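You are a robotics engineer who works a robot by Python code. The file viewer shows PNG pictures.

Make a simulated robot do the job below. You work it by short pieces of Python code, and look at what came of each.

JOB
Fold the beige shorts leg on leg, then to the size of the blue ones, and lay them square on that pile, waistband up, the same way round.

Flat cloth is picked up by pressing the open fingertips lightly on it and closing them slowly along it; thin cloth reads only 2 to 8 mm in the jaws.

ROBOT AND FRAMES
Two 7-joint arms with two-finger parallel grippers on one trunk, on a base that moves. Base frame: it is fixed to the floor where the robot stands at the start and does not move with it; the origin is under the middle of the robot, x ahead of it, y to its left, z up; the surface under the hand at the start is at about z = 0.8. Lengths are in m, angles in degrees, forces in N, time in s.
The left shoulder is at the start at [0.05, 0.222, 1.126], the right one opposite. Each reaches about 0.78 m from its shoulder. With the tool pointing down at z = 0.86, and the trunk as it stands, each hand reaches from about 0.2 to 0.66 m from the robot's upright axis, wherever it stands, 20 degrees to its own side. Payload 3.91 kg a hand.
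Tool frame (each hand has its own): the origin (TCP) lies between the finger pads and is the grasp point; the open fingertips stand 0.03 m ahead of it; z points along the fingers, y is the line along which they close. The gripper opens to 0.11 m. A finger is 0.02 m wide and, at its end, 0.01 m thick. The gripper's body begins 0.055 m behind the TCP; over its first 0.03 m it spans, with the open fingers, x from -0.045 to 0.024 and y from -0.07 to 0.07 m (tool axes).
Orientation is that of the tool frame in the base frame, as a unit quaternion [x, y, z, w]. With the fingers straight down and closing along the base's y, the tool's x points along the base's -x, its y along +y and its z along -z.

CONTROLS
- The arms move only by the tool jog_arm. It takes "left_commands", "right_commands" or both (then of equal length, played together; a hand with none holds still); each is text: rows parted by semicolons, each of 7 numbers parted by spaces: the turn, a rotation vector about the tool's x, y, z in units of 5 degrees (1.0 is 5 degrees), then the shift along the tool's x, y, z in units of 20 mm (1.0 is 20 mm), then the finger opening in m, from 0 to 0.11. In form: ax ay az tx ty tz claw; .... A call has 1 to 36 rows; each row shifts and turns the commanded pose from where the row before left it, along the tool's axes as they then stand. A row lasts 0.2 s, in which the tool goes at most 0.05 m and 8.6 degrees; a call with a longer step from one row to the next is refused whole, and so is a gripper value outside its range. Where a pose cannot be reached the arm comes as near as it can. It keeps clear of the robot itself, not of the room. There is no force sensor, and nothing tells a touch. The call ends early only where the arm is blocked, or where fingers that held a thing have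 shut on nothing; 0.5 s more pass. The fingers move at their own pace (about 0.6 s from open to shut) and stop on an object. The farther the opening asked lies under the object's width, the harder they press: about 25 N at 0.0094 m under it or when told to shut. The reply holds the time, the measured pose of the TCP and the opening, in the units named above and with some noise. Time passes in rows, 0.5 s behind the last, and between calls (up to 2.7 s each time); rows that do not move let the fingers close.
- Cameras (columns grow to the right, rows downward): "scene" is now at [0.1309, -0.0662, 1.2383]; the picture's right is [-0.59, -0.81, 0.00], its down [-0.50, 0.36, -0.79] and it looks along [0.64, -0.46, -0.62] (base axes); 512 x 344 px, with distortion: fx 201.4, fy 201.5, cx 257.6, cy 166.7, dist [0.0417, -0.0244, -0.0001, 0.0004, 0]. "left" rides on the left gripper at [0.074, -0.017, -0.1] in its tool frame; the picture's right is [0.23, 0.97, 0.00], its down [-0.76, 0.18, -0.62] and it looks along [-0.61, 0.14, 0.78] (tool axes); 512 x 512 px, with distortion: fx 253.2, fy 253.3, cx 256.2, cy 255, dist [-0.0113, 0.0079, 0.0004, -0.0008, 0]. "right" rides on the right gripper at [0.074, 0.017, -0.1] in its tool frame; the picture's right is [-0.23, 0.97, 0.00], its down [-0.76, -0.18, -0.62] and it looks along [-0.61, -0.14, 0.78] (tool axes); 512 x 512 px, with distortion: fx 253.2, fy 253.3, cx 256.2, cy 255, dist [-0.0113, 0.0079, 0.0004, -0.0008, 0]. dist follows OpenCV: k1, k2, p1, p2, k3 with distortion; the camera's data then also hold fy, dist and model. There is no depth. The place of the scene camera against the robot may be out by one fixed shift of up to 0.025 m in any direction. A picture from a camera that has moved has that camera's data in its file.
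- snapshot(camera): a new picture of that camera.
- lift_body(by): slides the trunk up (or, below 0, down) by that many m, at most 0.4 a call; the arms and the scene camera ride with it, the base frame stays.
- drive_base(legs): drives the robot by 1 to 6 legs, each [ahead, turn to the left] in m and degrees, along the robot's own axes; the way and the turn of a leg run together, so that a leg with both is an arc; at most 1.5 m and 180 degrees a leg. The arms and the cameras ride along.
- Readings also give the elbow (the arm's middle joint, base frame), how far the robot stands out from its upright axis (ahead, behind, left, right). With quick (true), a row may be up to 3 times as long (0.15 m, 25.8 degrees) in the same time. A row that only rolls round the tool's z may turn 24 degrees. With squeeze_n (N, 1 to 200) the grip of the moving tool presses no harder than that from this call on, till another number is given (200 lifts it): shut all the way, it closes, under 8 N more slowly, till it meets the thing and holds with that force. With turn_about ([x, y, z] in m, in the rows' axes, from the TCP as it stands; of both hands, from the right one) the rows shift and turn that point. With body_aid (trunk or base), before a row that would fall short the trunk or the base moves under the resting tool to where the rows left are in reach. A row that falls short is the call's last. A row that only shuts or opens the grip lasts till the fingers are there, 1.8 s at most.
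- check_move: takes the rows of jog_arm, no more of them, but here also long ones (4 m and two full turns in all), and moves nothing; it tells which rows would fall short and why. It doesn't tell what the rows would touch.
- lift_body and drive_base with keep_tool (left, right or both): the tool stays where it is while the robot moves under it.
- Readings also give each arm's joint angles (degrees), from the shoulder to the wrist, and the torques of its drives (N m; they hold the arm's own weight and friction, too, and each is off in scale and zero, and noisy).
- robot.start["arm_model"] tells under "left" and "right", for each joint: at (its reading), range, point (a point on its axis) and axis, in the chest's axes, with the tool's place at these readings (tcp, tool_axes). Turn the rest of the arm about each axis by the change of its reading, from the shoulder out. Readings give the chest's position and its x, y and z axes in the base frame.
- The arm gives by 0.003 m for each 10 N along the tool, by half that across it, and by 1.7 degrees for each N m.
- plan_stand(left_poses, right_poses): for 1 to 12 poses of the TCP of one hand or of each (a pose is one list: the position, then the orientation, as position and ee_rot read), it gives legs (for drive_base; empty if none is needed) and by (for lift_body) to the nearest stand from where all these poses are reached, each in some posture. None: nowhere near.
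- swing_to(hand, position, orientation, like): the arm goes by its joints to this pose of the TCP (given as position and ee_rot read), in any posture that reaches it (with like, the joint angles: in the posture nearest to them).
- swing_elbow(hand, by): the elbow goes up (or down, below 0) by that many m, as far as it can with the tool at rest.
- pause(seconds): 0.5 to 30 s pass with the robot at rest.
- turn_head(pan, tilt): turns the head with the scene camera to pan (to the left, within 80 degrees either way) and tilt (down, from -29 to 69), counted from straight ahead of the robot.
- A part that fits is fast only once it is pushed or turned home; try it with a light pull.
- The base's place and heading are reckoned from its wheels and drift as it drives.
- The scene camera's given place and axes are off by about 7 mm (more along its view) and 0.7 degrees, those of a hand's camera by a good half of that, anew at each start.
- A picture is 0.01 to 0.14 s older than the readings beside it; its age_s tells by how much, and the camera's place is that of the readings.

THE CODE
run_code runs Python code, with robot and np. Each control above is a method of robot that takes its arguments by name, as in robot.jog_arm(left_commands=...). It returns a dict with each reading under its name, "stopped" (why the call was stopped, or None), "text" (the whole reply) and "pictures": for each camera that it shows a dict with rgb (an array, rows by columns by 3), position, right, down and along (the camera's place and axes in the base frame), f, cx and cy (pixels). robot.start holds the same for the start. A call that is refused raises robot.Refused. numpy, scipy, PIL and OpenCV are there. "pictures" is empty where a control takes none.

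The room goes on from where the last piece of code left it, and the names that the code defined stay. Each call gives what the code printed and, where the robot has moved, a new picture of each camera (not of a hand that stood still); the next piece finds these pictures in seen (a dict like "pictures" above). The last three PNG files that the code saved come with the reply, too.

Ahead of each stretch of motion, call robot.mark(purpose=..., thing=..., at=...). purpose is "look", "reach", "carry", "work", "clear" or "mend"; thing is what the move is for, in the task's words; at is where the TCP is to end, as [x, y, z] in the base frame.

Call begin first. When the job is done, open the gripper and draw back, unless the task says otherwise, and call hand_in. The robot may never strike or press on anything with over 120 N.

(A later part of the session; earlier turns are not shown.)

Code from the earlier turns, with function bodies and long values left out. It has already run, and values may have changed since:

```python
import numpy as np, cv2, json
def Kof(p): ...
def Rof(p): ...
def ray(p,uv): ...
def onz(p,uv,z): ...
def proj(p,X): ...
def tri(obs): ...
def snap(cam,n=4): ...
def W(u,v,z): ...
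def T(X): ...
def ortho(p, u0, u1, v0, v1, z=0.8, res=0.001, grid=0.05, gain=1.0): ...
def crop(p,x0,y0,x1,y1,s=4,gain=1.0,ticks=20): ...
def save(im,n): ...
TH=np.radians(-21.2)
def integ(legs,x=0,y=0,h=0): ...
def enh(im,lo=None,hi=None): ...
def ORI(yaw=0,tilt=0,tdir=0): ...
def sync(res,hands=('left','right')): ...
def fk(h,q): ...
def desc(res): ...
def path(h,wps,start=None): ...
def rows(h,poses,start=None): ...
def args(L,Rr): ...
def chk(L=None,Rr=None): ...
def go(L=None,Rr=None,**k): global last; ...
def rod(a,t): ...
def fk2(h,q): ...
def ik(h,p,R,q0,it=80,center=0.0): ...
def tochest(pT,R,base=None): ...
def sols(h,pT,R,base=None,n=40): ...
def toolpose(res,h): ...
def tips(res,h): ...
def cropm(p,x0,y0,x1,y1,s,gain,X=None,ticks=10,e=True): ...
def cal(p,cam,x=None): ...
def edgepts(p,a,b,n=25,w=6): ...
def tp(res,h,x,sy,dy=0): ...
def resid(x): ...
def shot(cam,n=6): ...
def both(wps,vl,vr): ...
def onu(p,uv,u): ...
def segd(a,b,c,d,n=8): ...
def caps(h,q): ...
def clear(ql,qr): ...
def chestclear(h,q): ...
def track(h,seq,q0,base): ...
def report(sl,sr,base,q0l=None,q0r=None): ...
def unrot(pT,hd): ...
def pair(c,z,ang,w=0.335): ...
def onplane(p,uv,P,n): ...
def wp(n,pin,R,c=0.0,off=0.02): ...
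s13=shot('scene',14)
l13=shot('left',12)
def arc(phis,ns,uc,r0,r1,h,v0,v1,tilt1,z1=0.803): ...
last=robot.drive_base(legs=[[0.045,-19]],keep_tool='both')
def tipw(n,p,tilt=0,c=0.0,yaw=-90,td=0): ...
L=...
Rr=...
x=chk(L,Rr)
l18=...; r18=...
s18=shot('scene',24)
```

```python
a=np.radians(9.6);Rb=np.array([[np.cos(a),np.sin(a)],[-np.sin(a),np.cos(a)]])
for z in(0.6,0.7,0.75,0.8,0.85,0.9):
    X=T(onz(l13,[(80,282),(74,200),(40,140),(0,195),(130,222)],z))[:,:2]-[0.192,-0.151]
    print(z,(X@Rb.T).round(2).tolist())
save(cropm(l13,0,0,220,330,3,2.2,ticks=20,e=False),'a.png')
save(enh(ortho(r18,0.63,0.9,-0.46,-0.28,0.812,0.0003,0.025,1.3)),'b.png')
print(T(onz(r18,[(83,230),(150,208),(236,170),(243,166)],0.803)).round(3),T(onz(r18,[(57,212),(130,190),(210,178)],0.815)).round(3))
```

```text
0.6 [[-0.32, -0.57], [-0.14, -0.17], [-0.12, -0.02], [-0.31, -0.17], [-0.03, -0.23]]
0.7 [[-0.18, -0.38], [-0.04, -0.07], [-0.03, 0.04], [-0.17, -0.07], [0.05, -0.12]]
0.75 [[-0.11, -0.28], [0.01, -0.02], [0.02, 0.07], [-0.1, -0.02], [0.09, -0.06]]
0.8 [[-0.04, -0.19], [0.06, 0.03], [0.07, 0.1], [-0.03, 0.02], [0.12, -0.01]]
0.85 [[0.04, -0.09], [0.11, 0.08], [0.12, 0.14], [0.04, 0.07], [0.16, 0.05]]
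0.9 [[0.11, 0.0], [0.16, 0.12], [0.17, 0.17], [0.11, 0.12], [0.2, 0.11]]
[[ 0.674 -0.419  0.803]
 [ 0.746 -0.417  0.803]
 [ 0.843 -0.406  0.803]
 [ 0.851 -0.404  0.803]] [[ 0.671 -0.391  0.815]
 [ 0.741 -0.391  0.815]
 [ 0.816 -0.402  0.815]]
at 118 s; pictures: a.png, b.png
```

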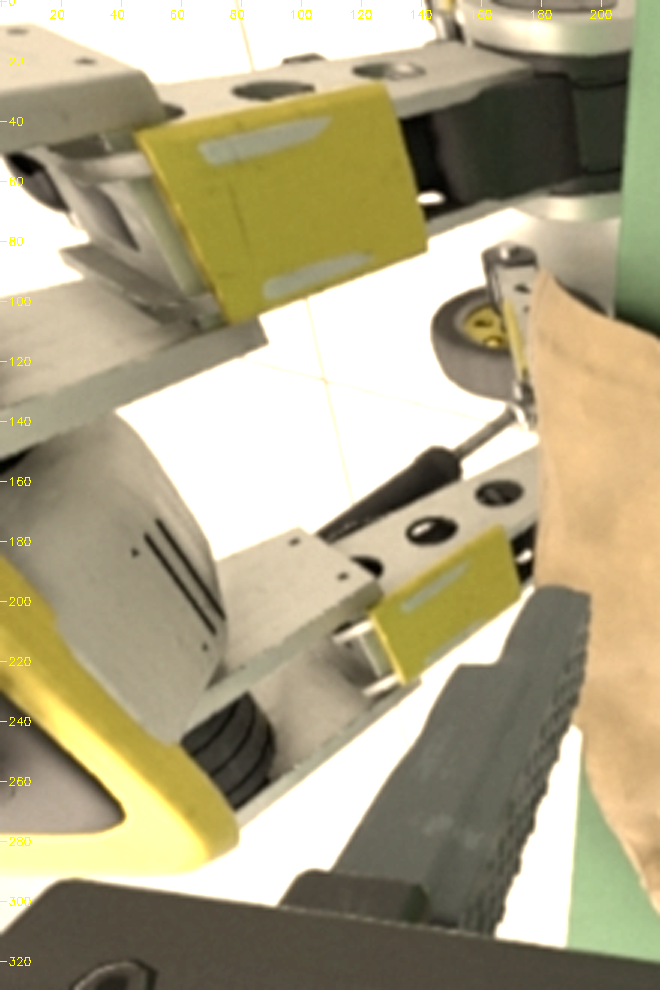

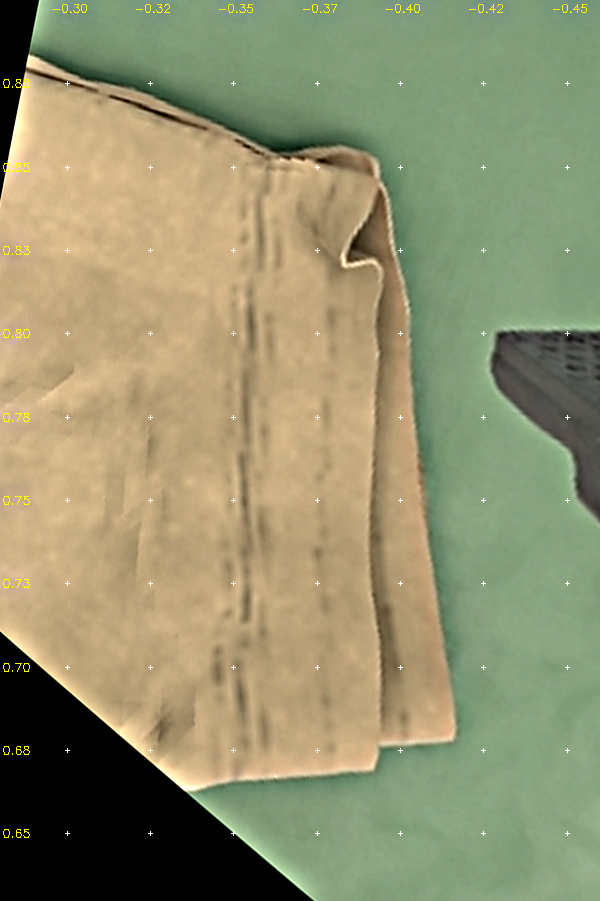

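```python
desc(last)
robot.mark(purpose="reach",thing="beige shorts (waistband)",at=W(0.755,-0.385,0.92).tolist())
last=robot.drive_base(legs=[[0,-9]]);sync(last);desc(last)
L=path('left',[(7,(0.83,-0.22,0.95),ORI(-55,17,0),0.062),(16,(0.755,-0.383,0.92),ORI(0,10,0),0.066)])
Rr=path('right',[(8,(0.69,-0.60,1.0),ORI(-60,12,0),0.09),(16,(0.62,-0.66,1.04),ORI(-15,22,-10),0.11)])
x=chk(L,Rr)
base=(*T(last['chest position'])[:2],last['robot x, y, heading'][2]-np.degrees(TH),1.126)
report([(T(p),R) for p,R,c in L[3::4]],[(T(p),R) for p,R,c in Rr[3::4]],base)
if 'every row' in x['text']:
    go(L,Rr)
```

```text
left T=[0.9171 0.0405 0.9575] z=[ 0.42  0.   -0.91] y=[ 0.91 -0.    0.42] w=0.0559 q=[99.6, 38.4, -106.8, 65.5, 85.7, -63.6, -50.7] el=[0.59 0.19 1.16]
right T=[ 0.8338 -0.3899  0.9599] z=[ 0.21  0.   -0.98] y=[0.98 0.   0.21] w=0.0532 q=[96.9, 16.9, -100.6, 52.0, -84.6, 76.3, -64.5] el=[ 0.52 -0.49  1.16]
t=117.9 stopped=None chest=[ 0.238 -0.151  1.124] head=-9.3
left T=[ 0.9385 -0.0682  0.9573] z=[ 0.41 -0.06 -0.91] y=[ 0.9  -0.14  0.42] w=0.0559 q=[99.5, 38.3, -106.7, 65.5, 85.7, -63.6, -50.7] el=[0.64 0.13 1.16]
right T=[ 0.7892 -0.4795  0.9595] z=[ 0.21 -0.03 -0.98] y=[ 0.97 -0.15  0.21] w=0.0532 q=[96.9, 16.9, -100.6, 52.0, -84.7, 76.3, -64.5] el=[ 0.47 -0.53  1.16]
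t=119.2 stopped=None chest=[ 0.238 -0.151  1.124] head=-18.2
left rows 16 max step 0.036 m 8.4 deg
right rows 16 max step 0.027 m 7.7 deg
every row is in reach
L [ 92.  33. -93.  73.  74. -77. -17.] 0.000 R [ 97.  30. -95.  64. -88.  79. -79.] 0.000 arms 0.232 chest 0.225 0.219
L [ 92.  18. -92.  70.  76. -84.  23.] 0.000 R [  99.   45.  -93.   74.  -87.   83. -109.] 0.000 arms 0.210 chest 0.196 0.249
L [ 89.  -0. -91.  54.  78. -86.  56.] 0.000 R [ 101.   58.  -91.   86.  -91.   82. -137.] 0.000 arms 0.175 chest 0.164 0.270
L [ 87. -11. -88.  40.  77. -86.  70.] 0.000 R [ 101.   65.  -88.   91.  -92.   81. -157.] 0.000 arms 0.162 chest 0.147 0.277
left rows 16 max step 0.036 m 8.4 deg
right rows 16 max step 0.027 m 7.7 deg
left err [-0.0002 -0.0002  0.    ] ang 0.27 tq [13.5, 0.5, 4.26, -2.13, -0.15, 0.07, -0.06]
right err [-0.      0.0001 -0.0003] ang 0.14 tq [8.38, -3.4, 7.7, -1.04, -0.08, -0.32, -0.01]
left T=[ 0.7548 -0.3832  0.92  ] z=[ 0.17  0.   -0.98] y=[-0.  1.  0.] w=0.0646 q=[92.8, -11.7, -102.1, 40.2, 91.9, -80.8, 70.9] el=[ 0.6  -0.12  1.13]
right T=[ 0.62   -0.6599  1.0397] z=[ 0.37 -0.06 -0.93] y=[0.25 0.97 0.04] w=0.1098 q=[106.5, 64.3, -94.9, 90.6, -89.4, 78.9, -156.9] el=[ 0.27 -0.67  1.16]
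t=122.9 stopped=None chest=[ 0.238 -0.151  1.124] head=-18.3
at 123 s; pictures: scene, right, left
```

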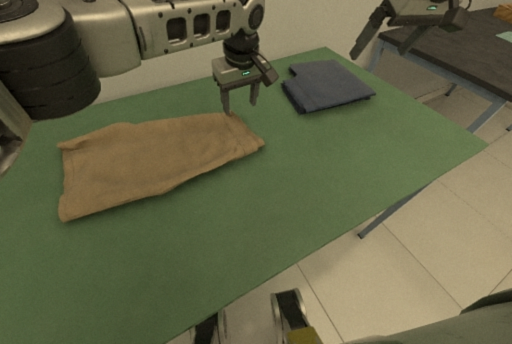

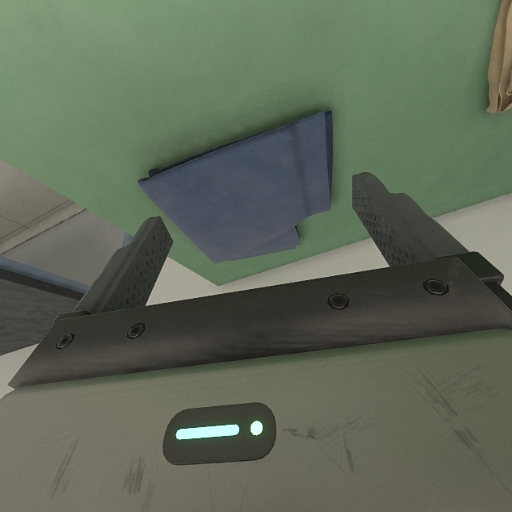

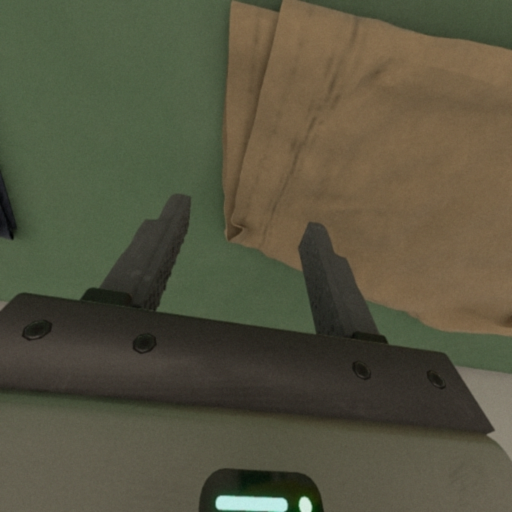

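```python
s19=shot('scene',16);l19=shot('left',10);r19=shot('right',10)
save(cropm(r19,130,100,345,275,6,2.0),'a.png')
save(cropm(s19,275,52,385,120,12,2.3),'b.png')
save(np.hstack([enh(ortho(l19,0.63,0.9,-0.46,-0.28,0.812,0.0003,0.025,2.0)),enh(ortho(r19,0.66,1.02,-0.93,-0.53,0.823,0.0004,0.05,2.0))[:900]]),'c.png')
```

```text
Traceback (most recent call last):
  File "code50", line 5, in <module>
    save(np.hstack([enh(ortho(l19,0.63,0.9,-0.46,-0.28,0.812,0.0003,0.025,2.0)),enh(ortho(r19,0.66,1.02,-0.93,-0.53,0.823,0.0004,0.05,2.0))[:900]]),'c.png')
         ~~~~~~~~~^^^^^^^^^^^^^^^^^^^^^^^^^^^^^^^^^^^^^^^^^^^^^^^^^^^^^^^^^^^^^^^^^^^^^^^^^^^^^^^^^^^^^^^^^^^^^^^^^^^^^^^^^^^^^^^^^^^^^^^^^^^^^^^^^
ValueError: all the input array dimensions except for the concatenation axis must match exactly, but along dimension 0, the array at index 0 has size 901 and the array at index 1 has size 900
at 123 s; pictures: a.png, b.png
```

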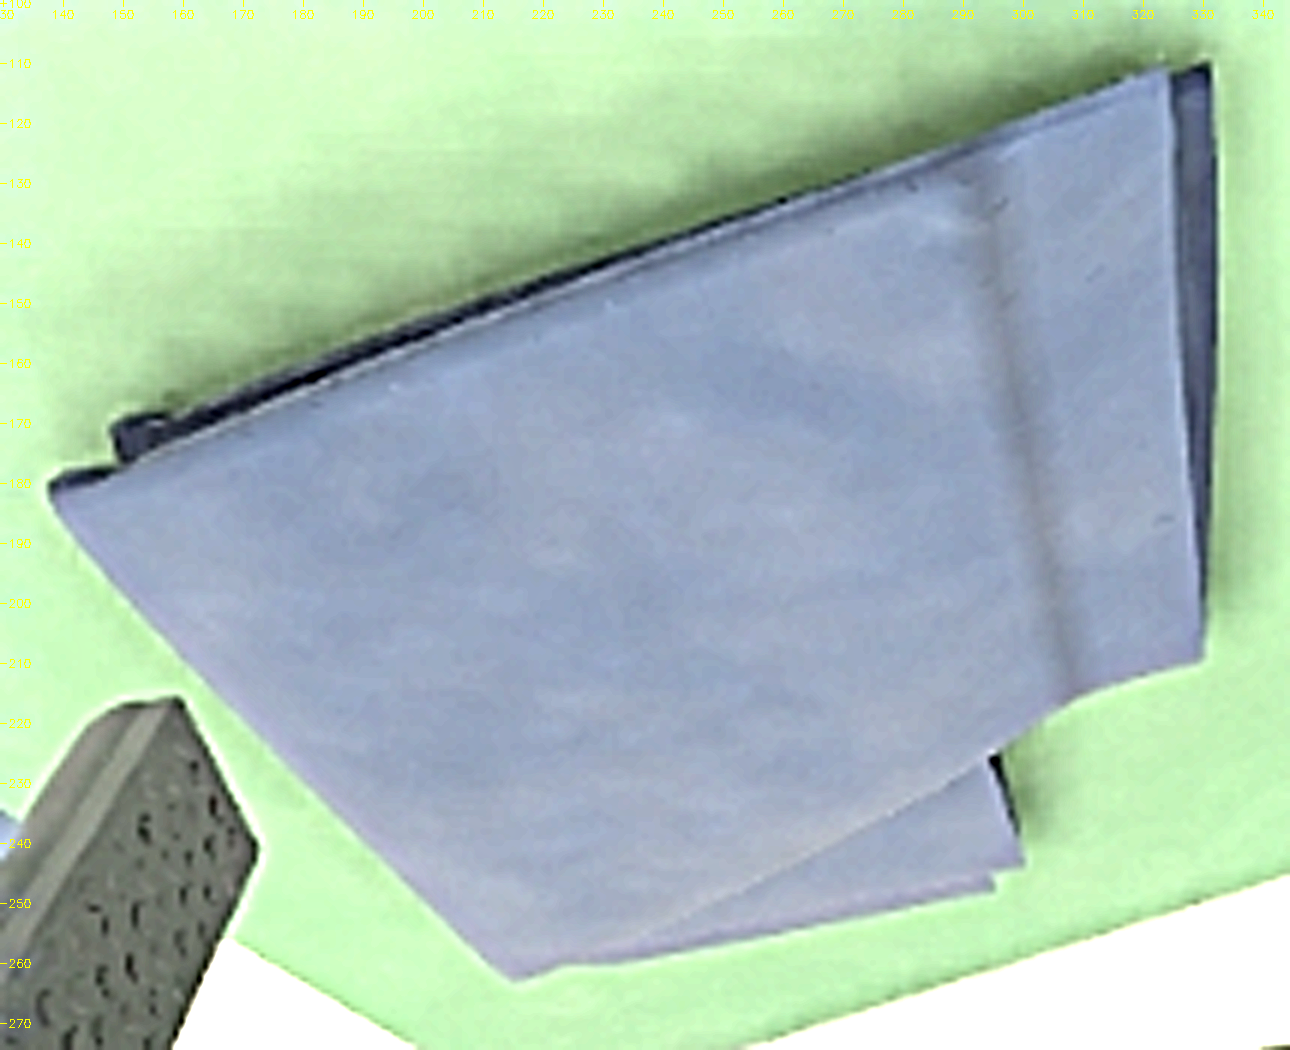

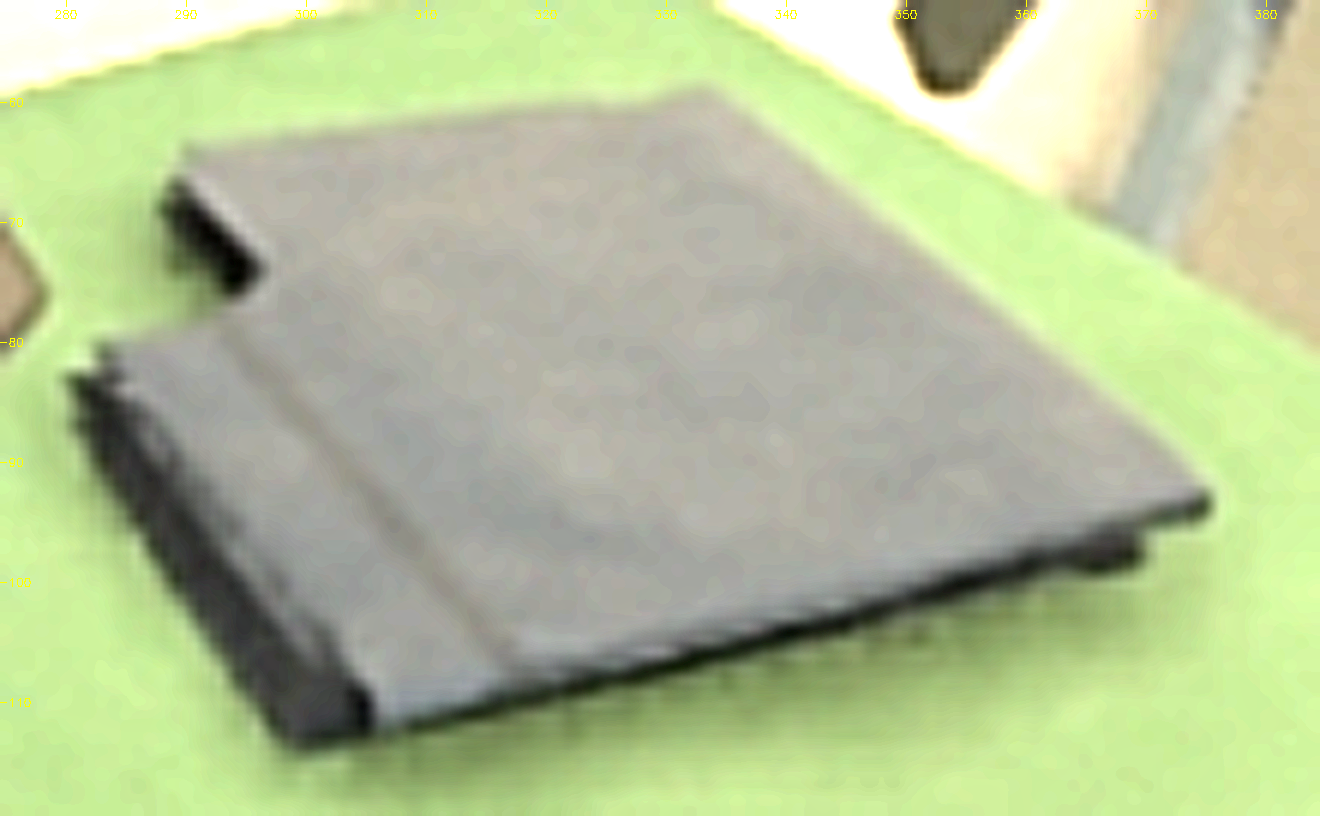

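```python
PC={'waist near':((324,112),(305.5,110.5)),'waist far':((330,209.5),(283,80.3)),'fold near':((137.5,181),(375.5,92.5)),'fold far':((215.5,263),(333.5,58.7)),'hem':((300,243.5),(289.5,66))}
for k,(a,b) in PC.items():
    X,e=tri([(r19,a),(s19,b)]);print(k,T(X).round(4),np.round(e,4),'on .823:',T(onz(r19,[a],0.823))[0].round(4))
save(enh(ortho(l19,0.63,0.9,-0.46,-0.28,0.812,0.0003,0.025,2.0)),'a.png')
save(enh(ortho(r19,0.66,1.02,-0.93,-0.53,0.823,0.0004,0.05,2.0)),'b.png')
save(enh(ortho(s19,0.58,1.02,-0.48,0.15,0.812,0.0006,0.05,1.7)),'c.png')
```

```text
waist near [ 0.7336 -0.592   0.8173] [0.0019 0.0019] on .823: [ 0.7272 -0.593   0.823 ]
waist far [ 0.915 -0.626  0.819] [0.0009 0.0009] on .823: [ 0.911  -0.6259  0.823 ]
fold near [ 0.6907 -0.8492  0.8228] [0.0021 0.0021] on .823: [ 0.6883 -0.8492  0.823 ]
fold far [ 0.954  -0.9015  0.8156] [0.0006 0.0006] on .823: [ 0.9442 -0.8948  0.823 ]
hem [ 0.9936 -0.709   0.8165] [0.0014 0.0014] on .823: [ 0.9859 -0.7074  0.823 ]
at 123 s; pictures: a.png, b.png, c.png
```

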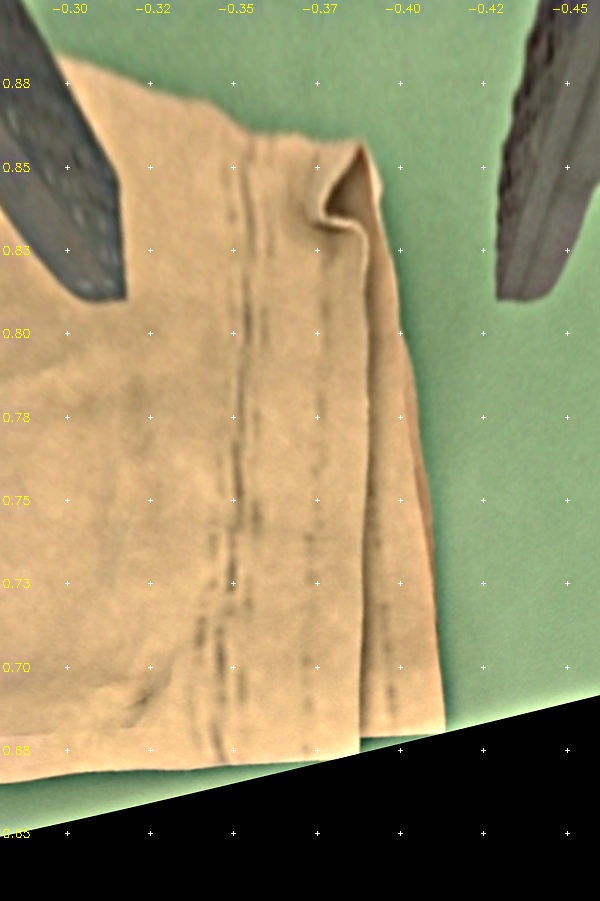

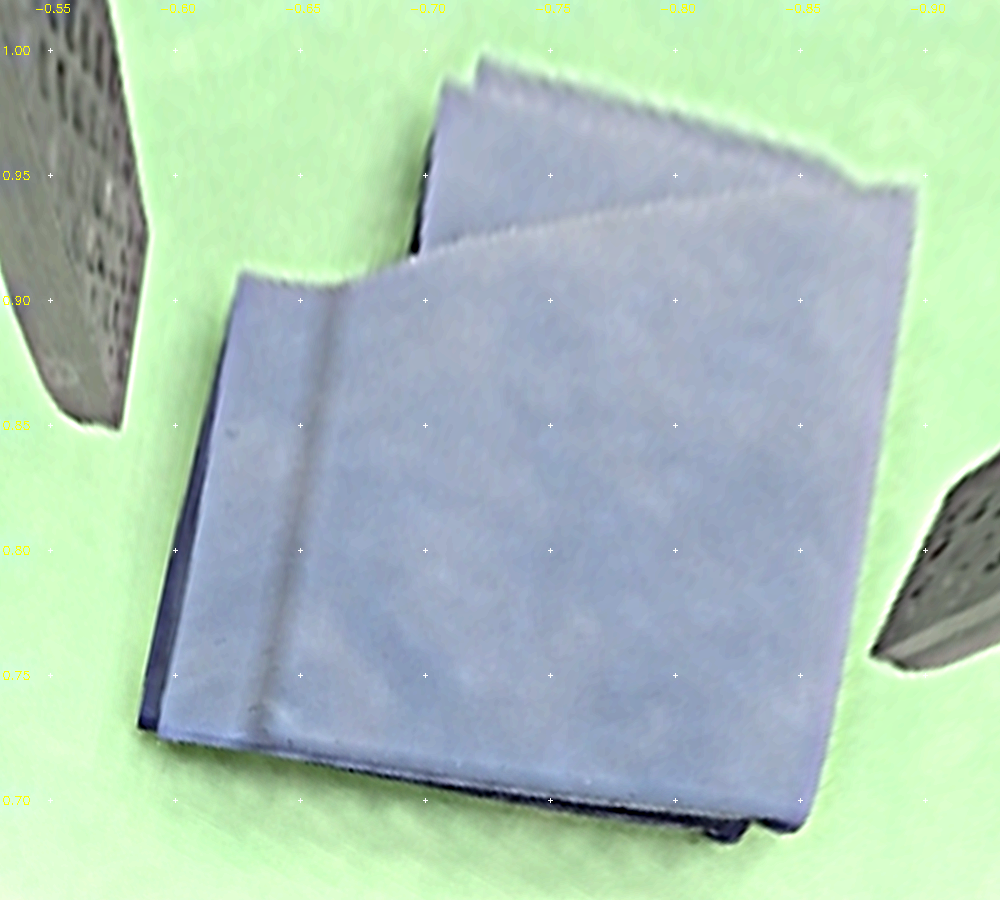

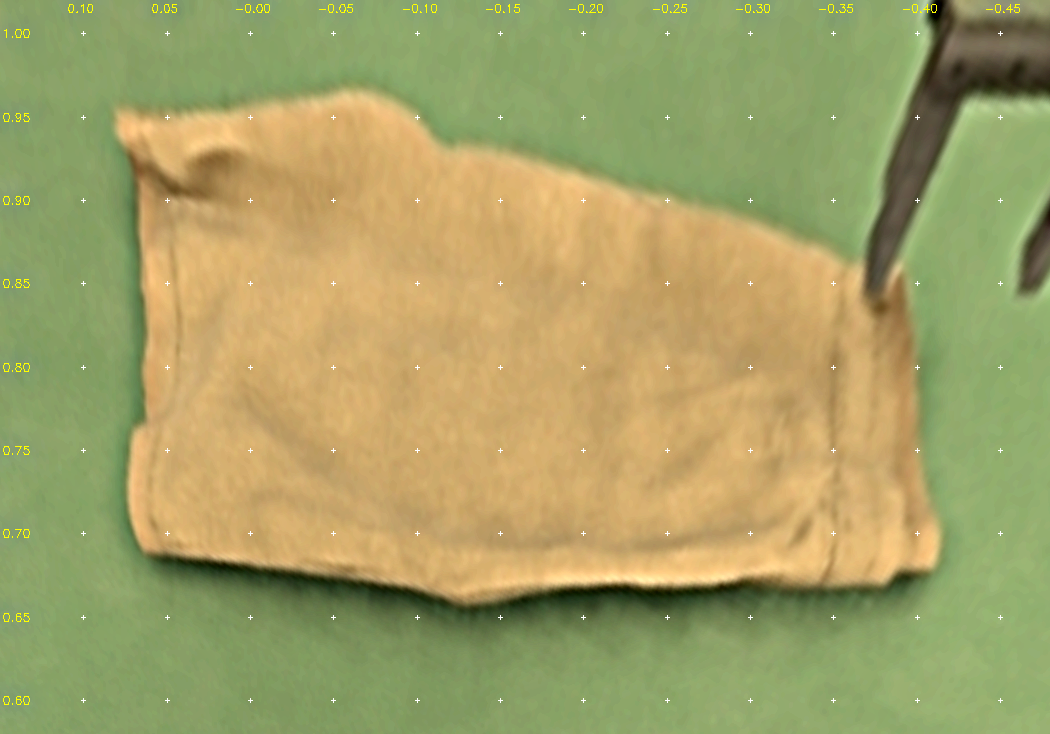

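```python
Rg=ORI(0,11,22);g=(0.765,-0.382,0.8045)
L=path('left',[wp(6,g,Rg,0.067,0.03),wp(7,g,Rg,0.067,0.03),wp(15,(g[0],g[1],0.8035),Rg,0.0,0.03),wp(17,(g[0],g[1],0.8035),Rg,0.0,0.03)])
x=chk(L)
if 'every row' in x['text']:
    robot.mark(purpose="reach",thing="beige shorts (waistband)",at=L[-1][0].tolist())
    go(L)
    l20=shot('left',8);save(cropm(l20,150,100,350,320,4,2.3),'a.png')
```

```text
left rows 17 max step 0.021 m 1.0 deg
every row is in reach
left rows 17 max step 0.021 m 1.0 deg
left err [-0.     -0.0001  0.0027] ang 0.29 tq [9.79, -1.94, 2.53, -1.36, 0.4, 0.2, -0.11]
left T=[ 0.7596 -0.3842  0.8356] z=[ 0.18  0.07 -0.98] y=[-0.01  1.    0.07] w=0.0072 q=[80.3, -24.2, -104.5, 14.5, 86.6, -77.1, 59.9] el=[ 0.56 -0.17  1.08]
right T=[ 0.6194 -0.6595  1.0402] z=[ 0.37 -0.06 -0.93] y=[0.25 0.97 0.04] w=0.1098 q=[106.6, 64.3, -94.9, 90.6, -89.4, 79.0, -156.8] el=[ 0.27 -0.67  1.16]
t=128.5 stopped=None chest=[ 0.237 -0.15   1.124] head=-18.3
at 129 s; pictures: scene, left, a.png
```

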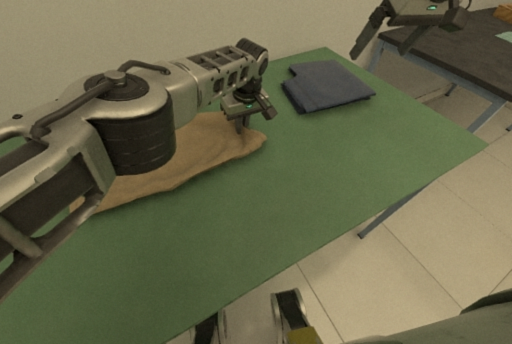

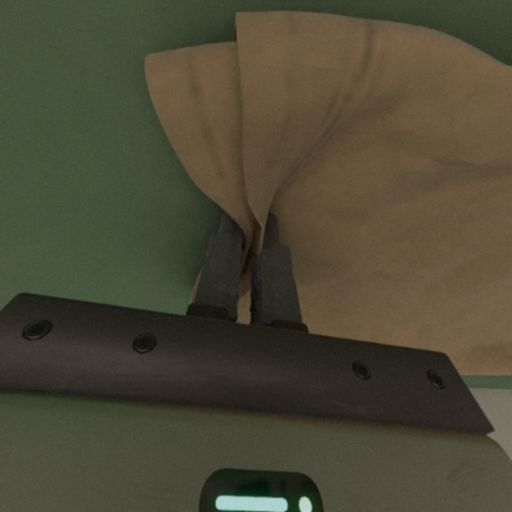

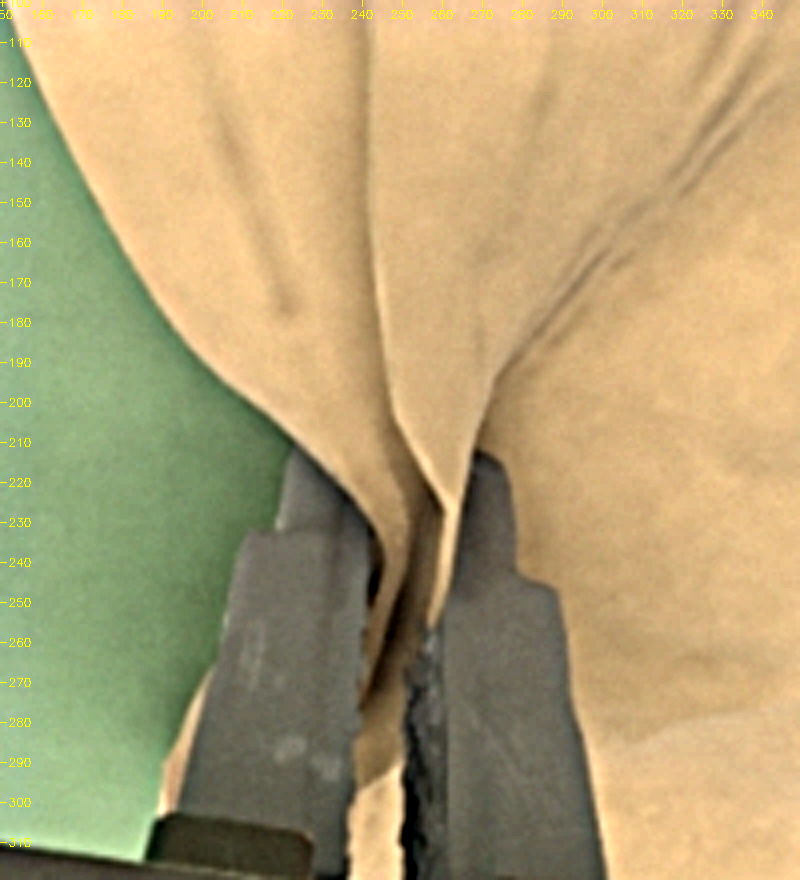

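```python
L=path('left',[wp(4,(0.766,-0.365,0.865),ORI(0,13,10),0,0.03),wp(9,(0.768,-0.30,0.945),ORI(0,10,0),0,0.03),wp(16,(0.77,-0.14,0.995),ORI(0,4,-40),0,0.03)])
x=chk(L)
if 'every row' in x['text']:
    robot.mark(purpose="work",thing="beige shorts (fold waist half over)",at=L[-1][0].tolist())
    go(L)
    s21=shot('scene',8);l21=shot('left',8)
    save(cropm(s21,40,40,280,240,5,1.7,ticks=20),'a.png')
    save(enh(ortho(s21,0.58,1.02,-0.3,0.15,0.812,0.0006,0.05,1.7)),'b.png')
```

```text
left rows 16 max step 0.032 m 1.4 deg
every row is in reach
left rows 16 max step 0.032 m 1.4 deg
left err [ 0.0005 -0.0003 -0.    ] ang 0.21 tq [11.74, -1.26, 6.34, -2.09, 0.09, -0.09, -0.04]
left T=[ 0.7689 -0.139   1.0249] z=[ 0.06 -0.04 -1.  ] y=[ 0.    1.   -0.04] w=0.0068 q=[103.0, 38.4, -91.9, 88.3, 97.9, -92.9, 68.7] el=[0.64 0.13 1.18]
right T=[ 0.6199 -0.6599  1.0399] z=[ 0.37 -0.06 -0.93] y=[0.25 0.97 0.03] w=0.1098 q=[106.6, 64.3, -94.9, 90.6, -89.4, 79.0, -156.8] el=[ 0.27 -0.67  1.16]
t=132.1 stopped=None chest=[ 0.238 -0.151  1.124] head=-18.3
at 133 s; pictures: scene, left, a.png, b.png
```

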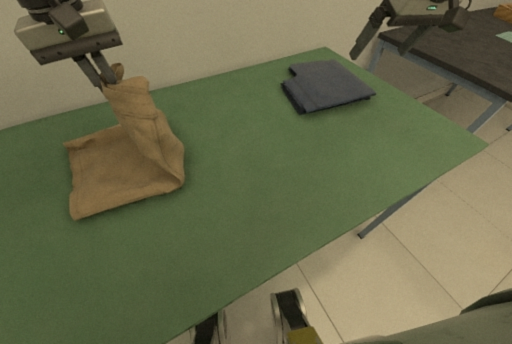

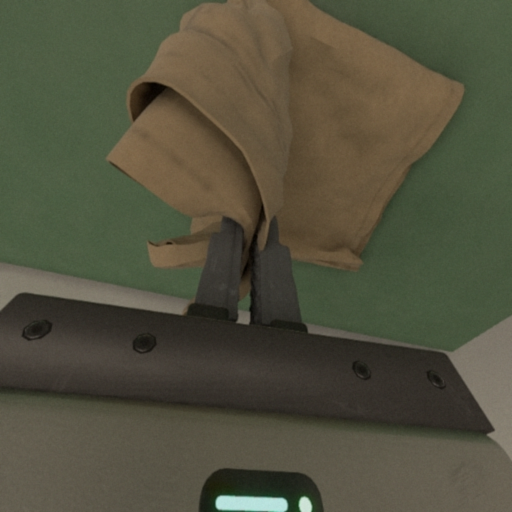

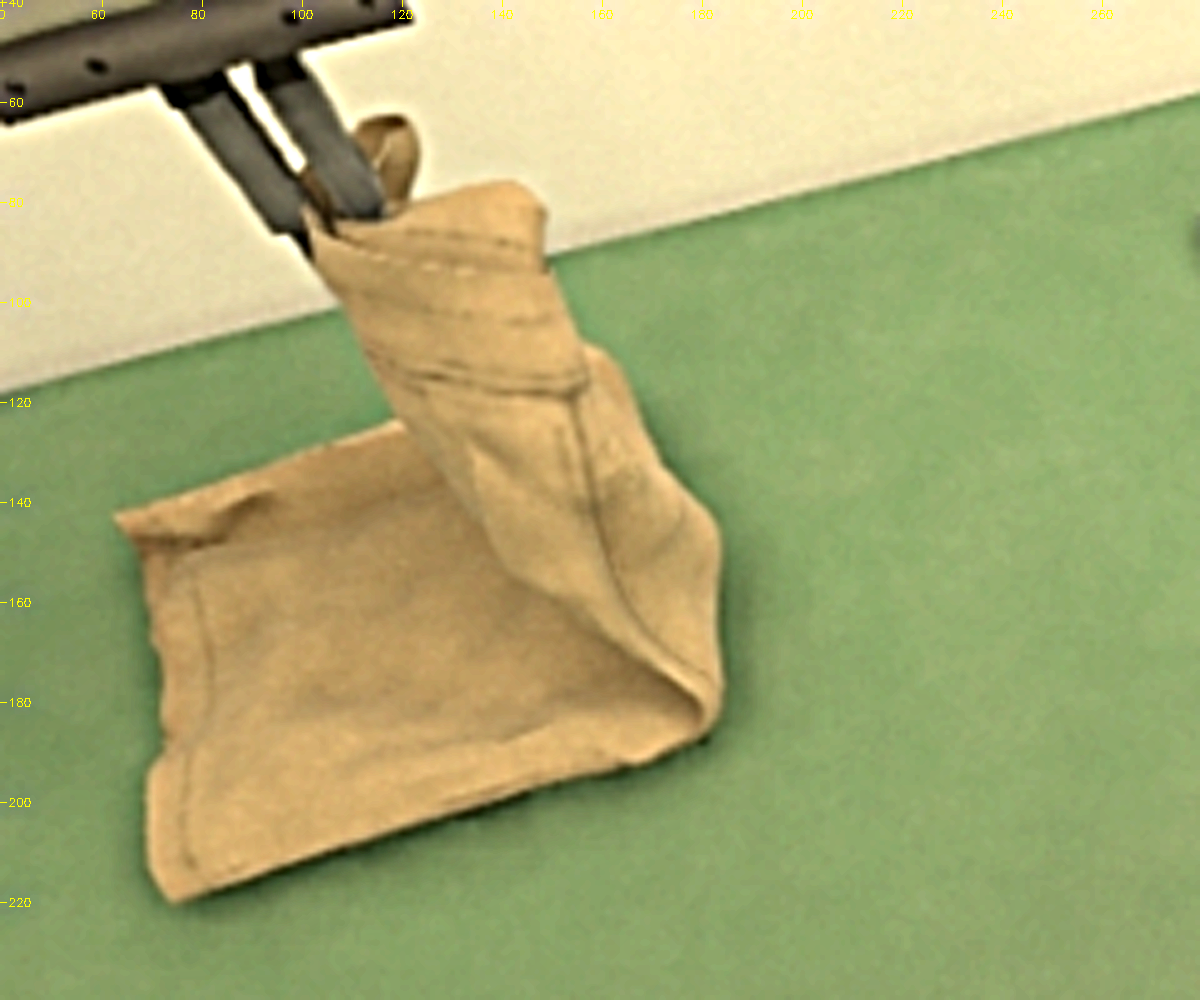

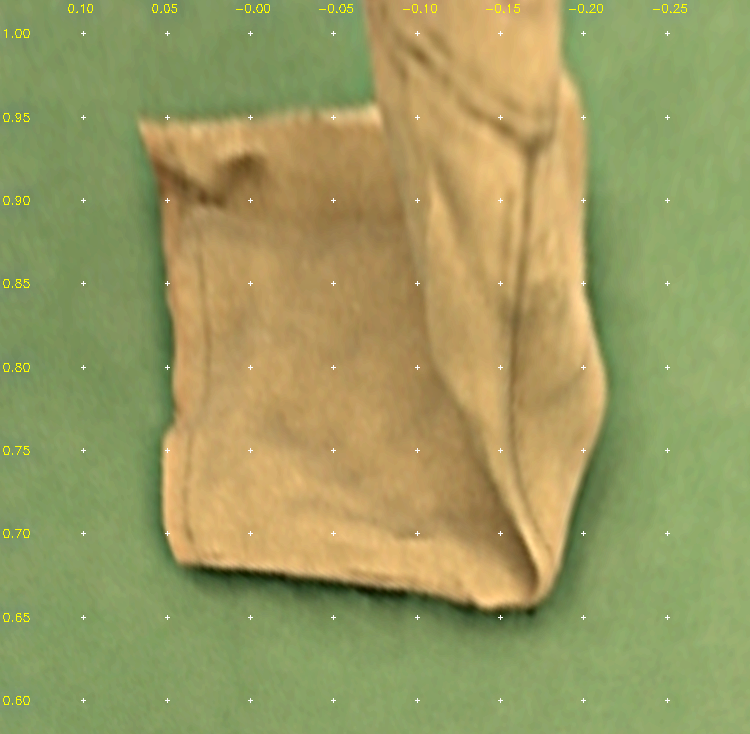

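```python
L=path('left',[wp(6,(0.767,-0.03,0.965),ORI(0,20,-90),0,0.03),wp(11,(0.764,0.048,0.895),ORI(0,35,-90),0,0.03),wp(16,(0.762,0.078,0.832),ORI(0,40,-90),0,0.03)])
x=chk(L)
if 'every row' in x['text']:
    robot.mark(purpose="work",thing="beige shorts (fold waist half over)",at=L[-1][0].tolist())
    go(L)
    s22=shot('scene',8);l22=shot('left',8)
    save(cropm(s22,0,80,220,240,6,1.7,ticks=20),'a.png')
    save(enh(ortho(s22,0.58,1.02,-0.25,0.2,0.822,0.0006,0.05,1.7)),'b.png')
```

```text
left rows 16 max step 0.027 m 3.9 deg
every row is in reach
left rows 16 max step 0.027 m 3.9 deg
left err [ 0.0005 -0.0001 -0.0005] ang 0.33 tq [6.39, 3.59, 6.36, -1.22, 0.66, -0.01, 0.07]
left T=[0.7625 0.0972 0.8545] z=[ 0.   -0.64 -0.77] y=[-0.    0.77 -0.64] w=0.0068 q=[70.9, 81.4, -91.5, 84.8, 131.9, -60.3, 3.2] el=[0.51 0.3  1.1 ]
right T=[ 0.6198 -0.6598  1.0399] z=[ 0.37 -0.06 -0.93] y=[0.25 0.97 0.03] w=0.1098 q=[106.6, 64.3, -94.9, 90.6, -89.4, 79.0, -156.8] el=[ 0.27 -0.67  1.16]
t=136.3 stopped=None chest=[ 0.238 -0.151  1.124] head=-18.3
at 137 s; pictures: scene, left, a.png, b.png
```

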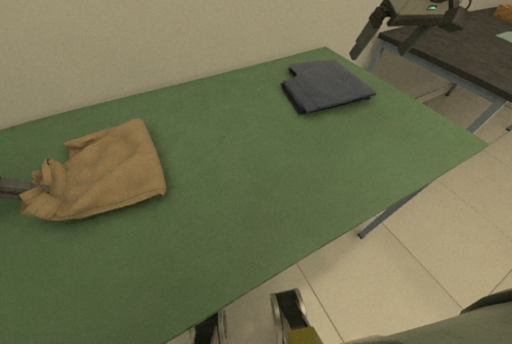

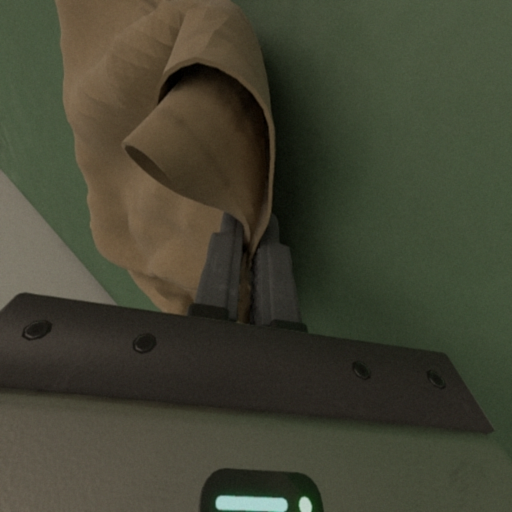

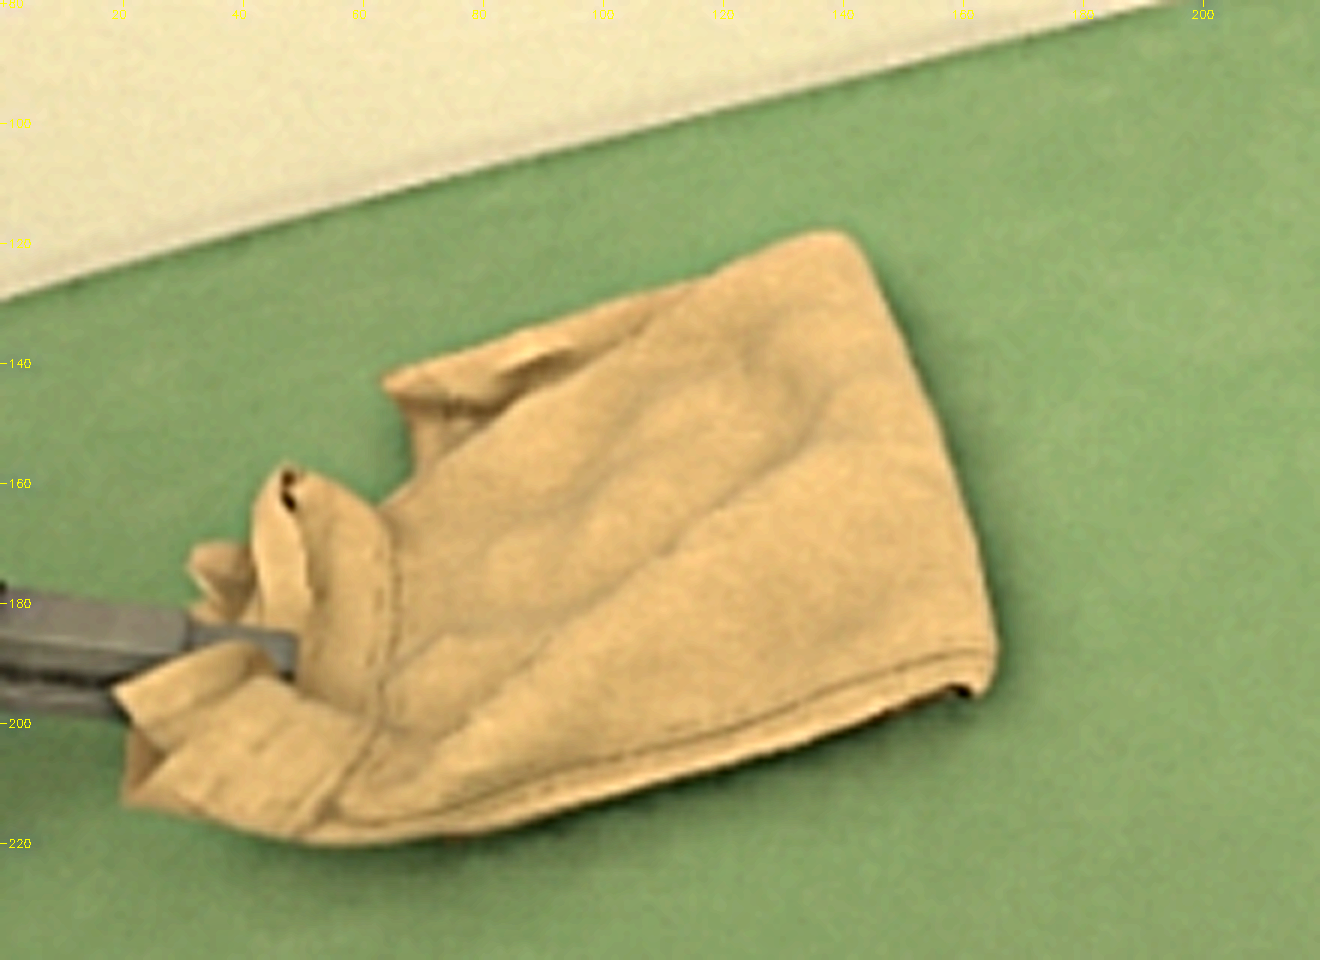

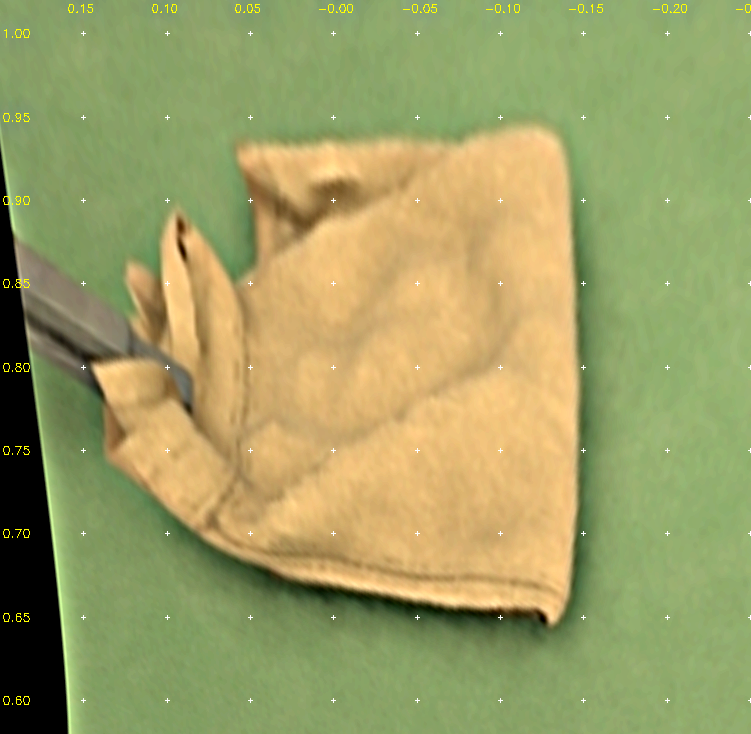

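```python
L=path('left',[wp(3,(0.762,0.10,0.824),ORI(0,42,-90),0,0.03),wp(6,(0.762,0.102,0.826),ORI(0,42,-90),0.03,0.03),wp(10,(0.762,0.145,0.85),ORI(0,40,-90),0.04,0.03),wp(16,(0.73,0.14,0.95),ORI(0,20,-90),0.06,0.03)])
x=chk(L)
if 'every row' in x['text']:
    robot.mark(purpose="clear",thing="beige shorts (folded to size)",at=L[-1][0].tolist())
    go(L)
    s23=shot('scene',8);l23=shot('left',8)
    save(cropm(s23,0,80,220,240,6,1.7,ticks=20),'a.png')
    save(np.hstack([enh(ortho(p,0.58,1.02,-0.22,0.2,0.822,0.0006,0.05,g_)) for p,g_ in((s23,1.7),(l23,2.0))]),'b.png')
```

```text
left rows 16 max step 0.026 m 4.7 deg
every row is in reach
left rows 16 max step 0.026 m 4.7 deg
left err [ 0.0009 -0.0002 -0.0004] ang 0.32 tq [4.95, 1.55, 6.68, -1.2, 0.65, 0.09, -0.05]
left T=[0.7309 0.1501 0.9778] z=[ 0.   -0.35 -0.94] y=[-0.    0.94 -0.35] w=0.0597 q=[81.3, 91.0, -75.3, 98.3, 109.0, -86.8, 26.4] el=[0.46 0.32 1.13]
right T=[ 0.6199 -0.6598  1.0399] z=[ 0.37 -0.06 -0.93] y=[0.25 0.97 0.03] w=0.1098 q=[106.6, 64.3, -94.9, 90.6, -89.4, 79.0, -156.8] el=[ 0.27 -0.67  1.16]
t=140.5 stopped=None chest=[ 0.238 -0.151  1.124] head=-18.3
at 140 s; pictures: scene, left, a.png, b.png
```

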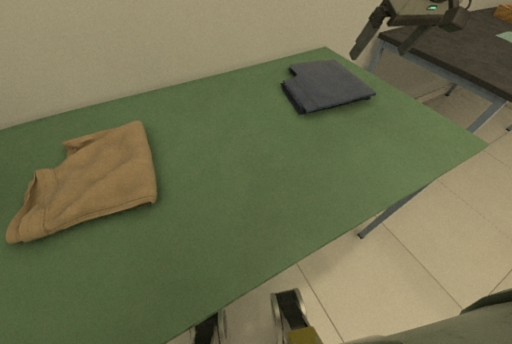

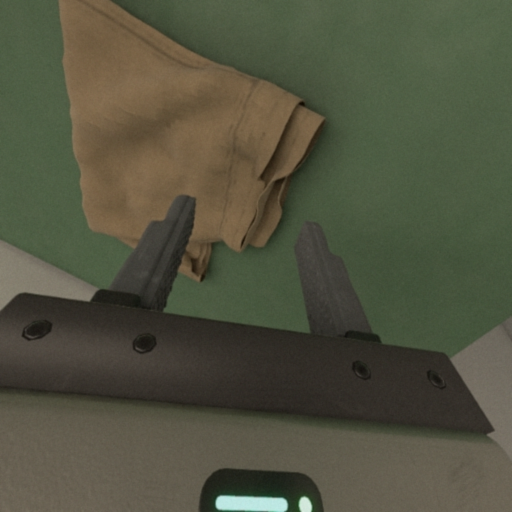

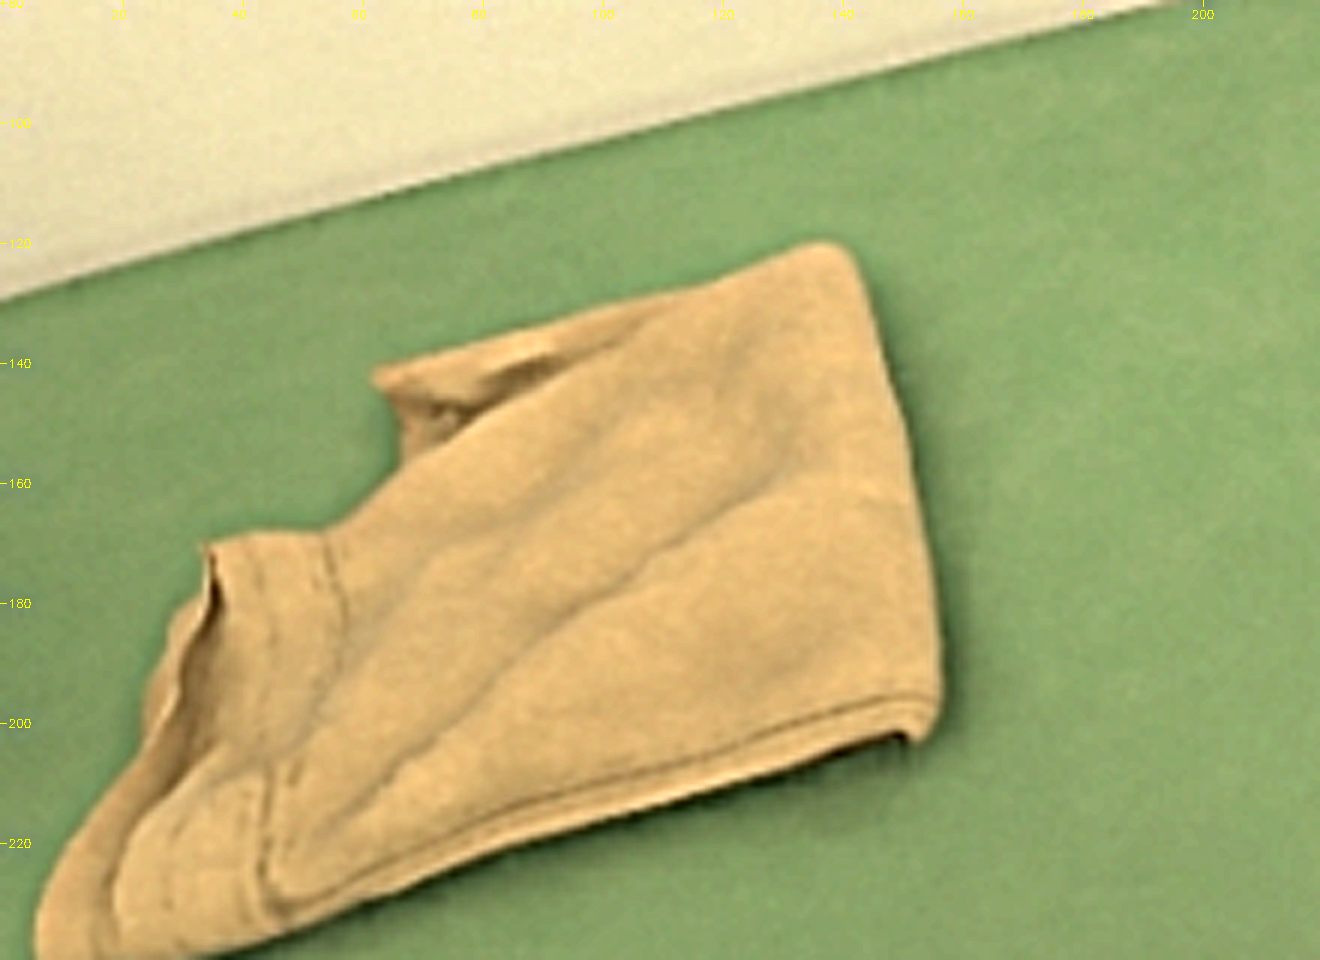

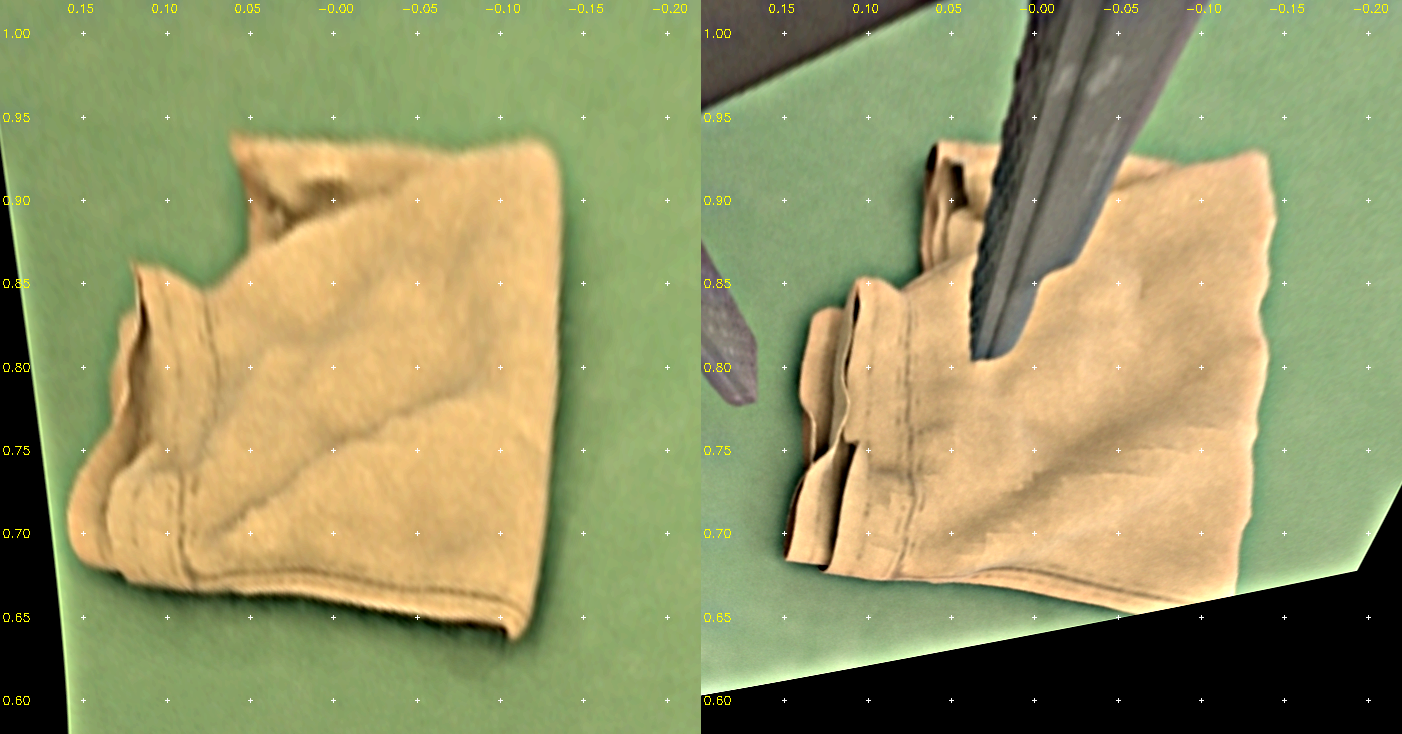

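```python
robot.mark(purpose="reach",thing="beige shorts (ends of the fold)",at=W(0.89,-0.105,0.93).tolist())
last=robot.drive_base(legs=[[0,29]]);sync(last);desc(last)
base=(*T(last['chest position'])[:2],last['robot x, y, heading'][2]-np.degrees(TH),1.126)
L=path('left',[wp(18,(0.672,-0.09,0.90),ORI(-4,6,-90),0.064,0.03)])
Rr=path('right',[wp(18,(0.89,-0.108,0.90),ORI(-4,18,30),0.064,0.03)])
x=chk(L,Rr)
report([(T(p),R) for p,R,c in L[2::5]],[(T(p),R) for p,R,c in Rr[2::5]],base)
```

```text
left T=[0.5237 0.3506 0.9779] z=[ 0.17 -0.3  -0.94] y=[-0.46  0.82 -0.35] w=0.0597 q=[81.2, 91.2, -75.3, 98.3, 109.2, -86.8, 26.2] el=[0.21 0.37 1.13]
right T=[ 0.8181 -0.4128  1.0396] z=[ 0.35  0.12 -0.93] y=[-0.25  0.97  0.03] w=0.1098 q=[106.5, 64.4, -94.9, 90.6, -89.4, 79.0, -156.8] el=[ 0.51 -0.59  1.16]
t=142.4 stopped=None chest=[ 0.238 -0.151  1.124] head=10.3
left rows 18 max step 0.039 m 3.0 deg
right rows 18 max step 0.027 m 1.6 deg
every row is in reach
L [ 77.  89. -71. 103. 107. -85.  31.] 0.000 R [ 101.   61.  -90.   90.  -92.   79. -153.] 0.000 arms 0.324 chest 0.266 0.271
L [ 81.  68. -76. 115.  97. -85.  51.] 0.000 R [  97.   45.  -92.   84.  -94.   75. -137.] 0.000 arms 0.324 chest 0.175 0.247
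L [ 89.  32. -88. 103.  92. -83.  62.] 0.000 R [  92.   24.  -93.   65.  -95.   72. -127.] 0.000 arms 0.095 chest 0.175 0.207
L [ 90.  14. -92.  88.  93. -83.  59.] 0.000 R [  89.   11.  -93.   49.  -95.   70. -127.] 0.000 arms 0.026 chest 0.184 0.183
at 142 s; pictures: scene, right, left
```

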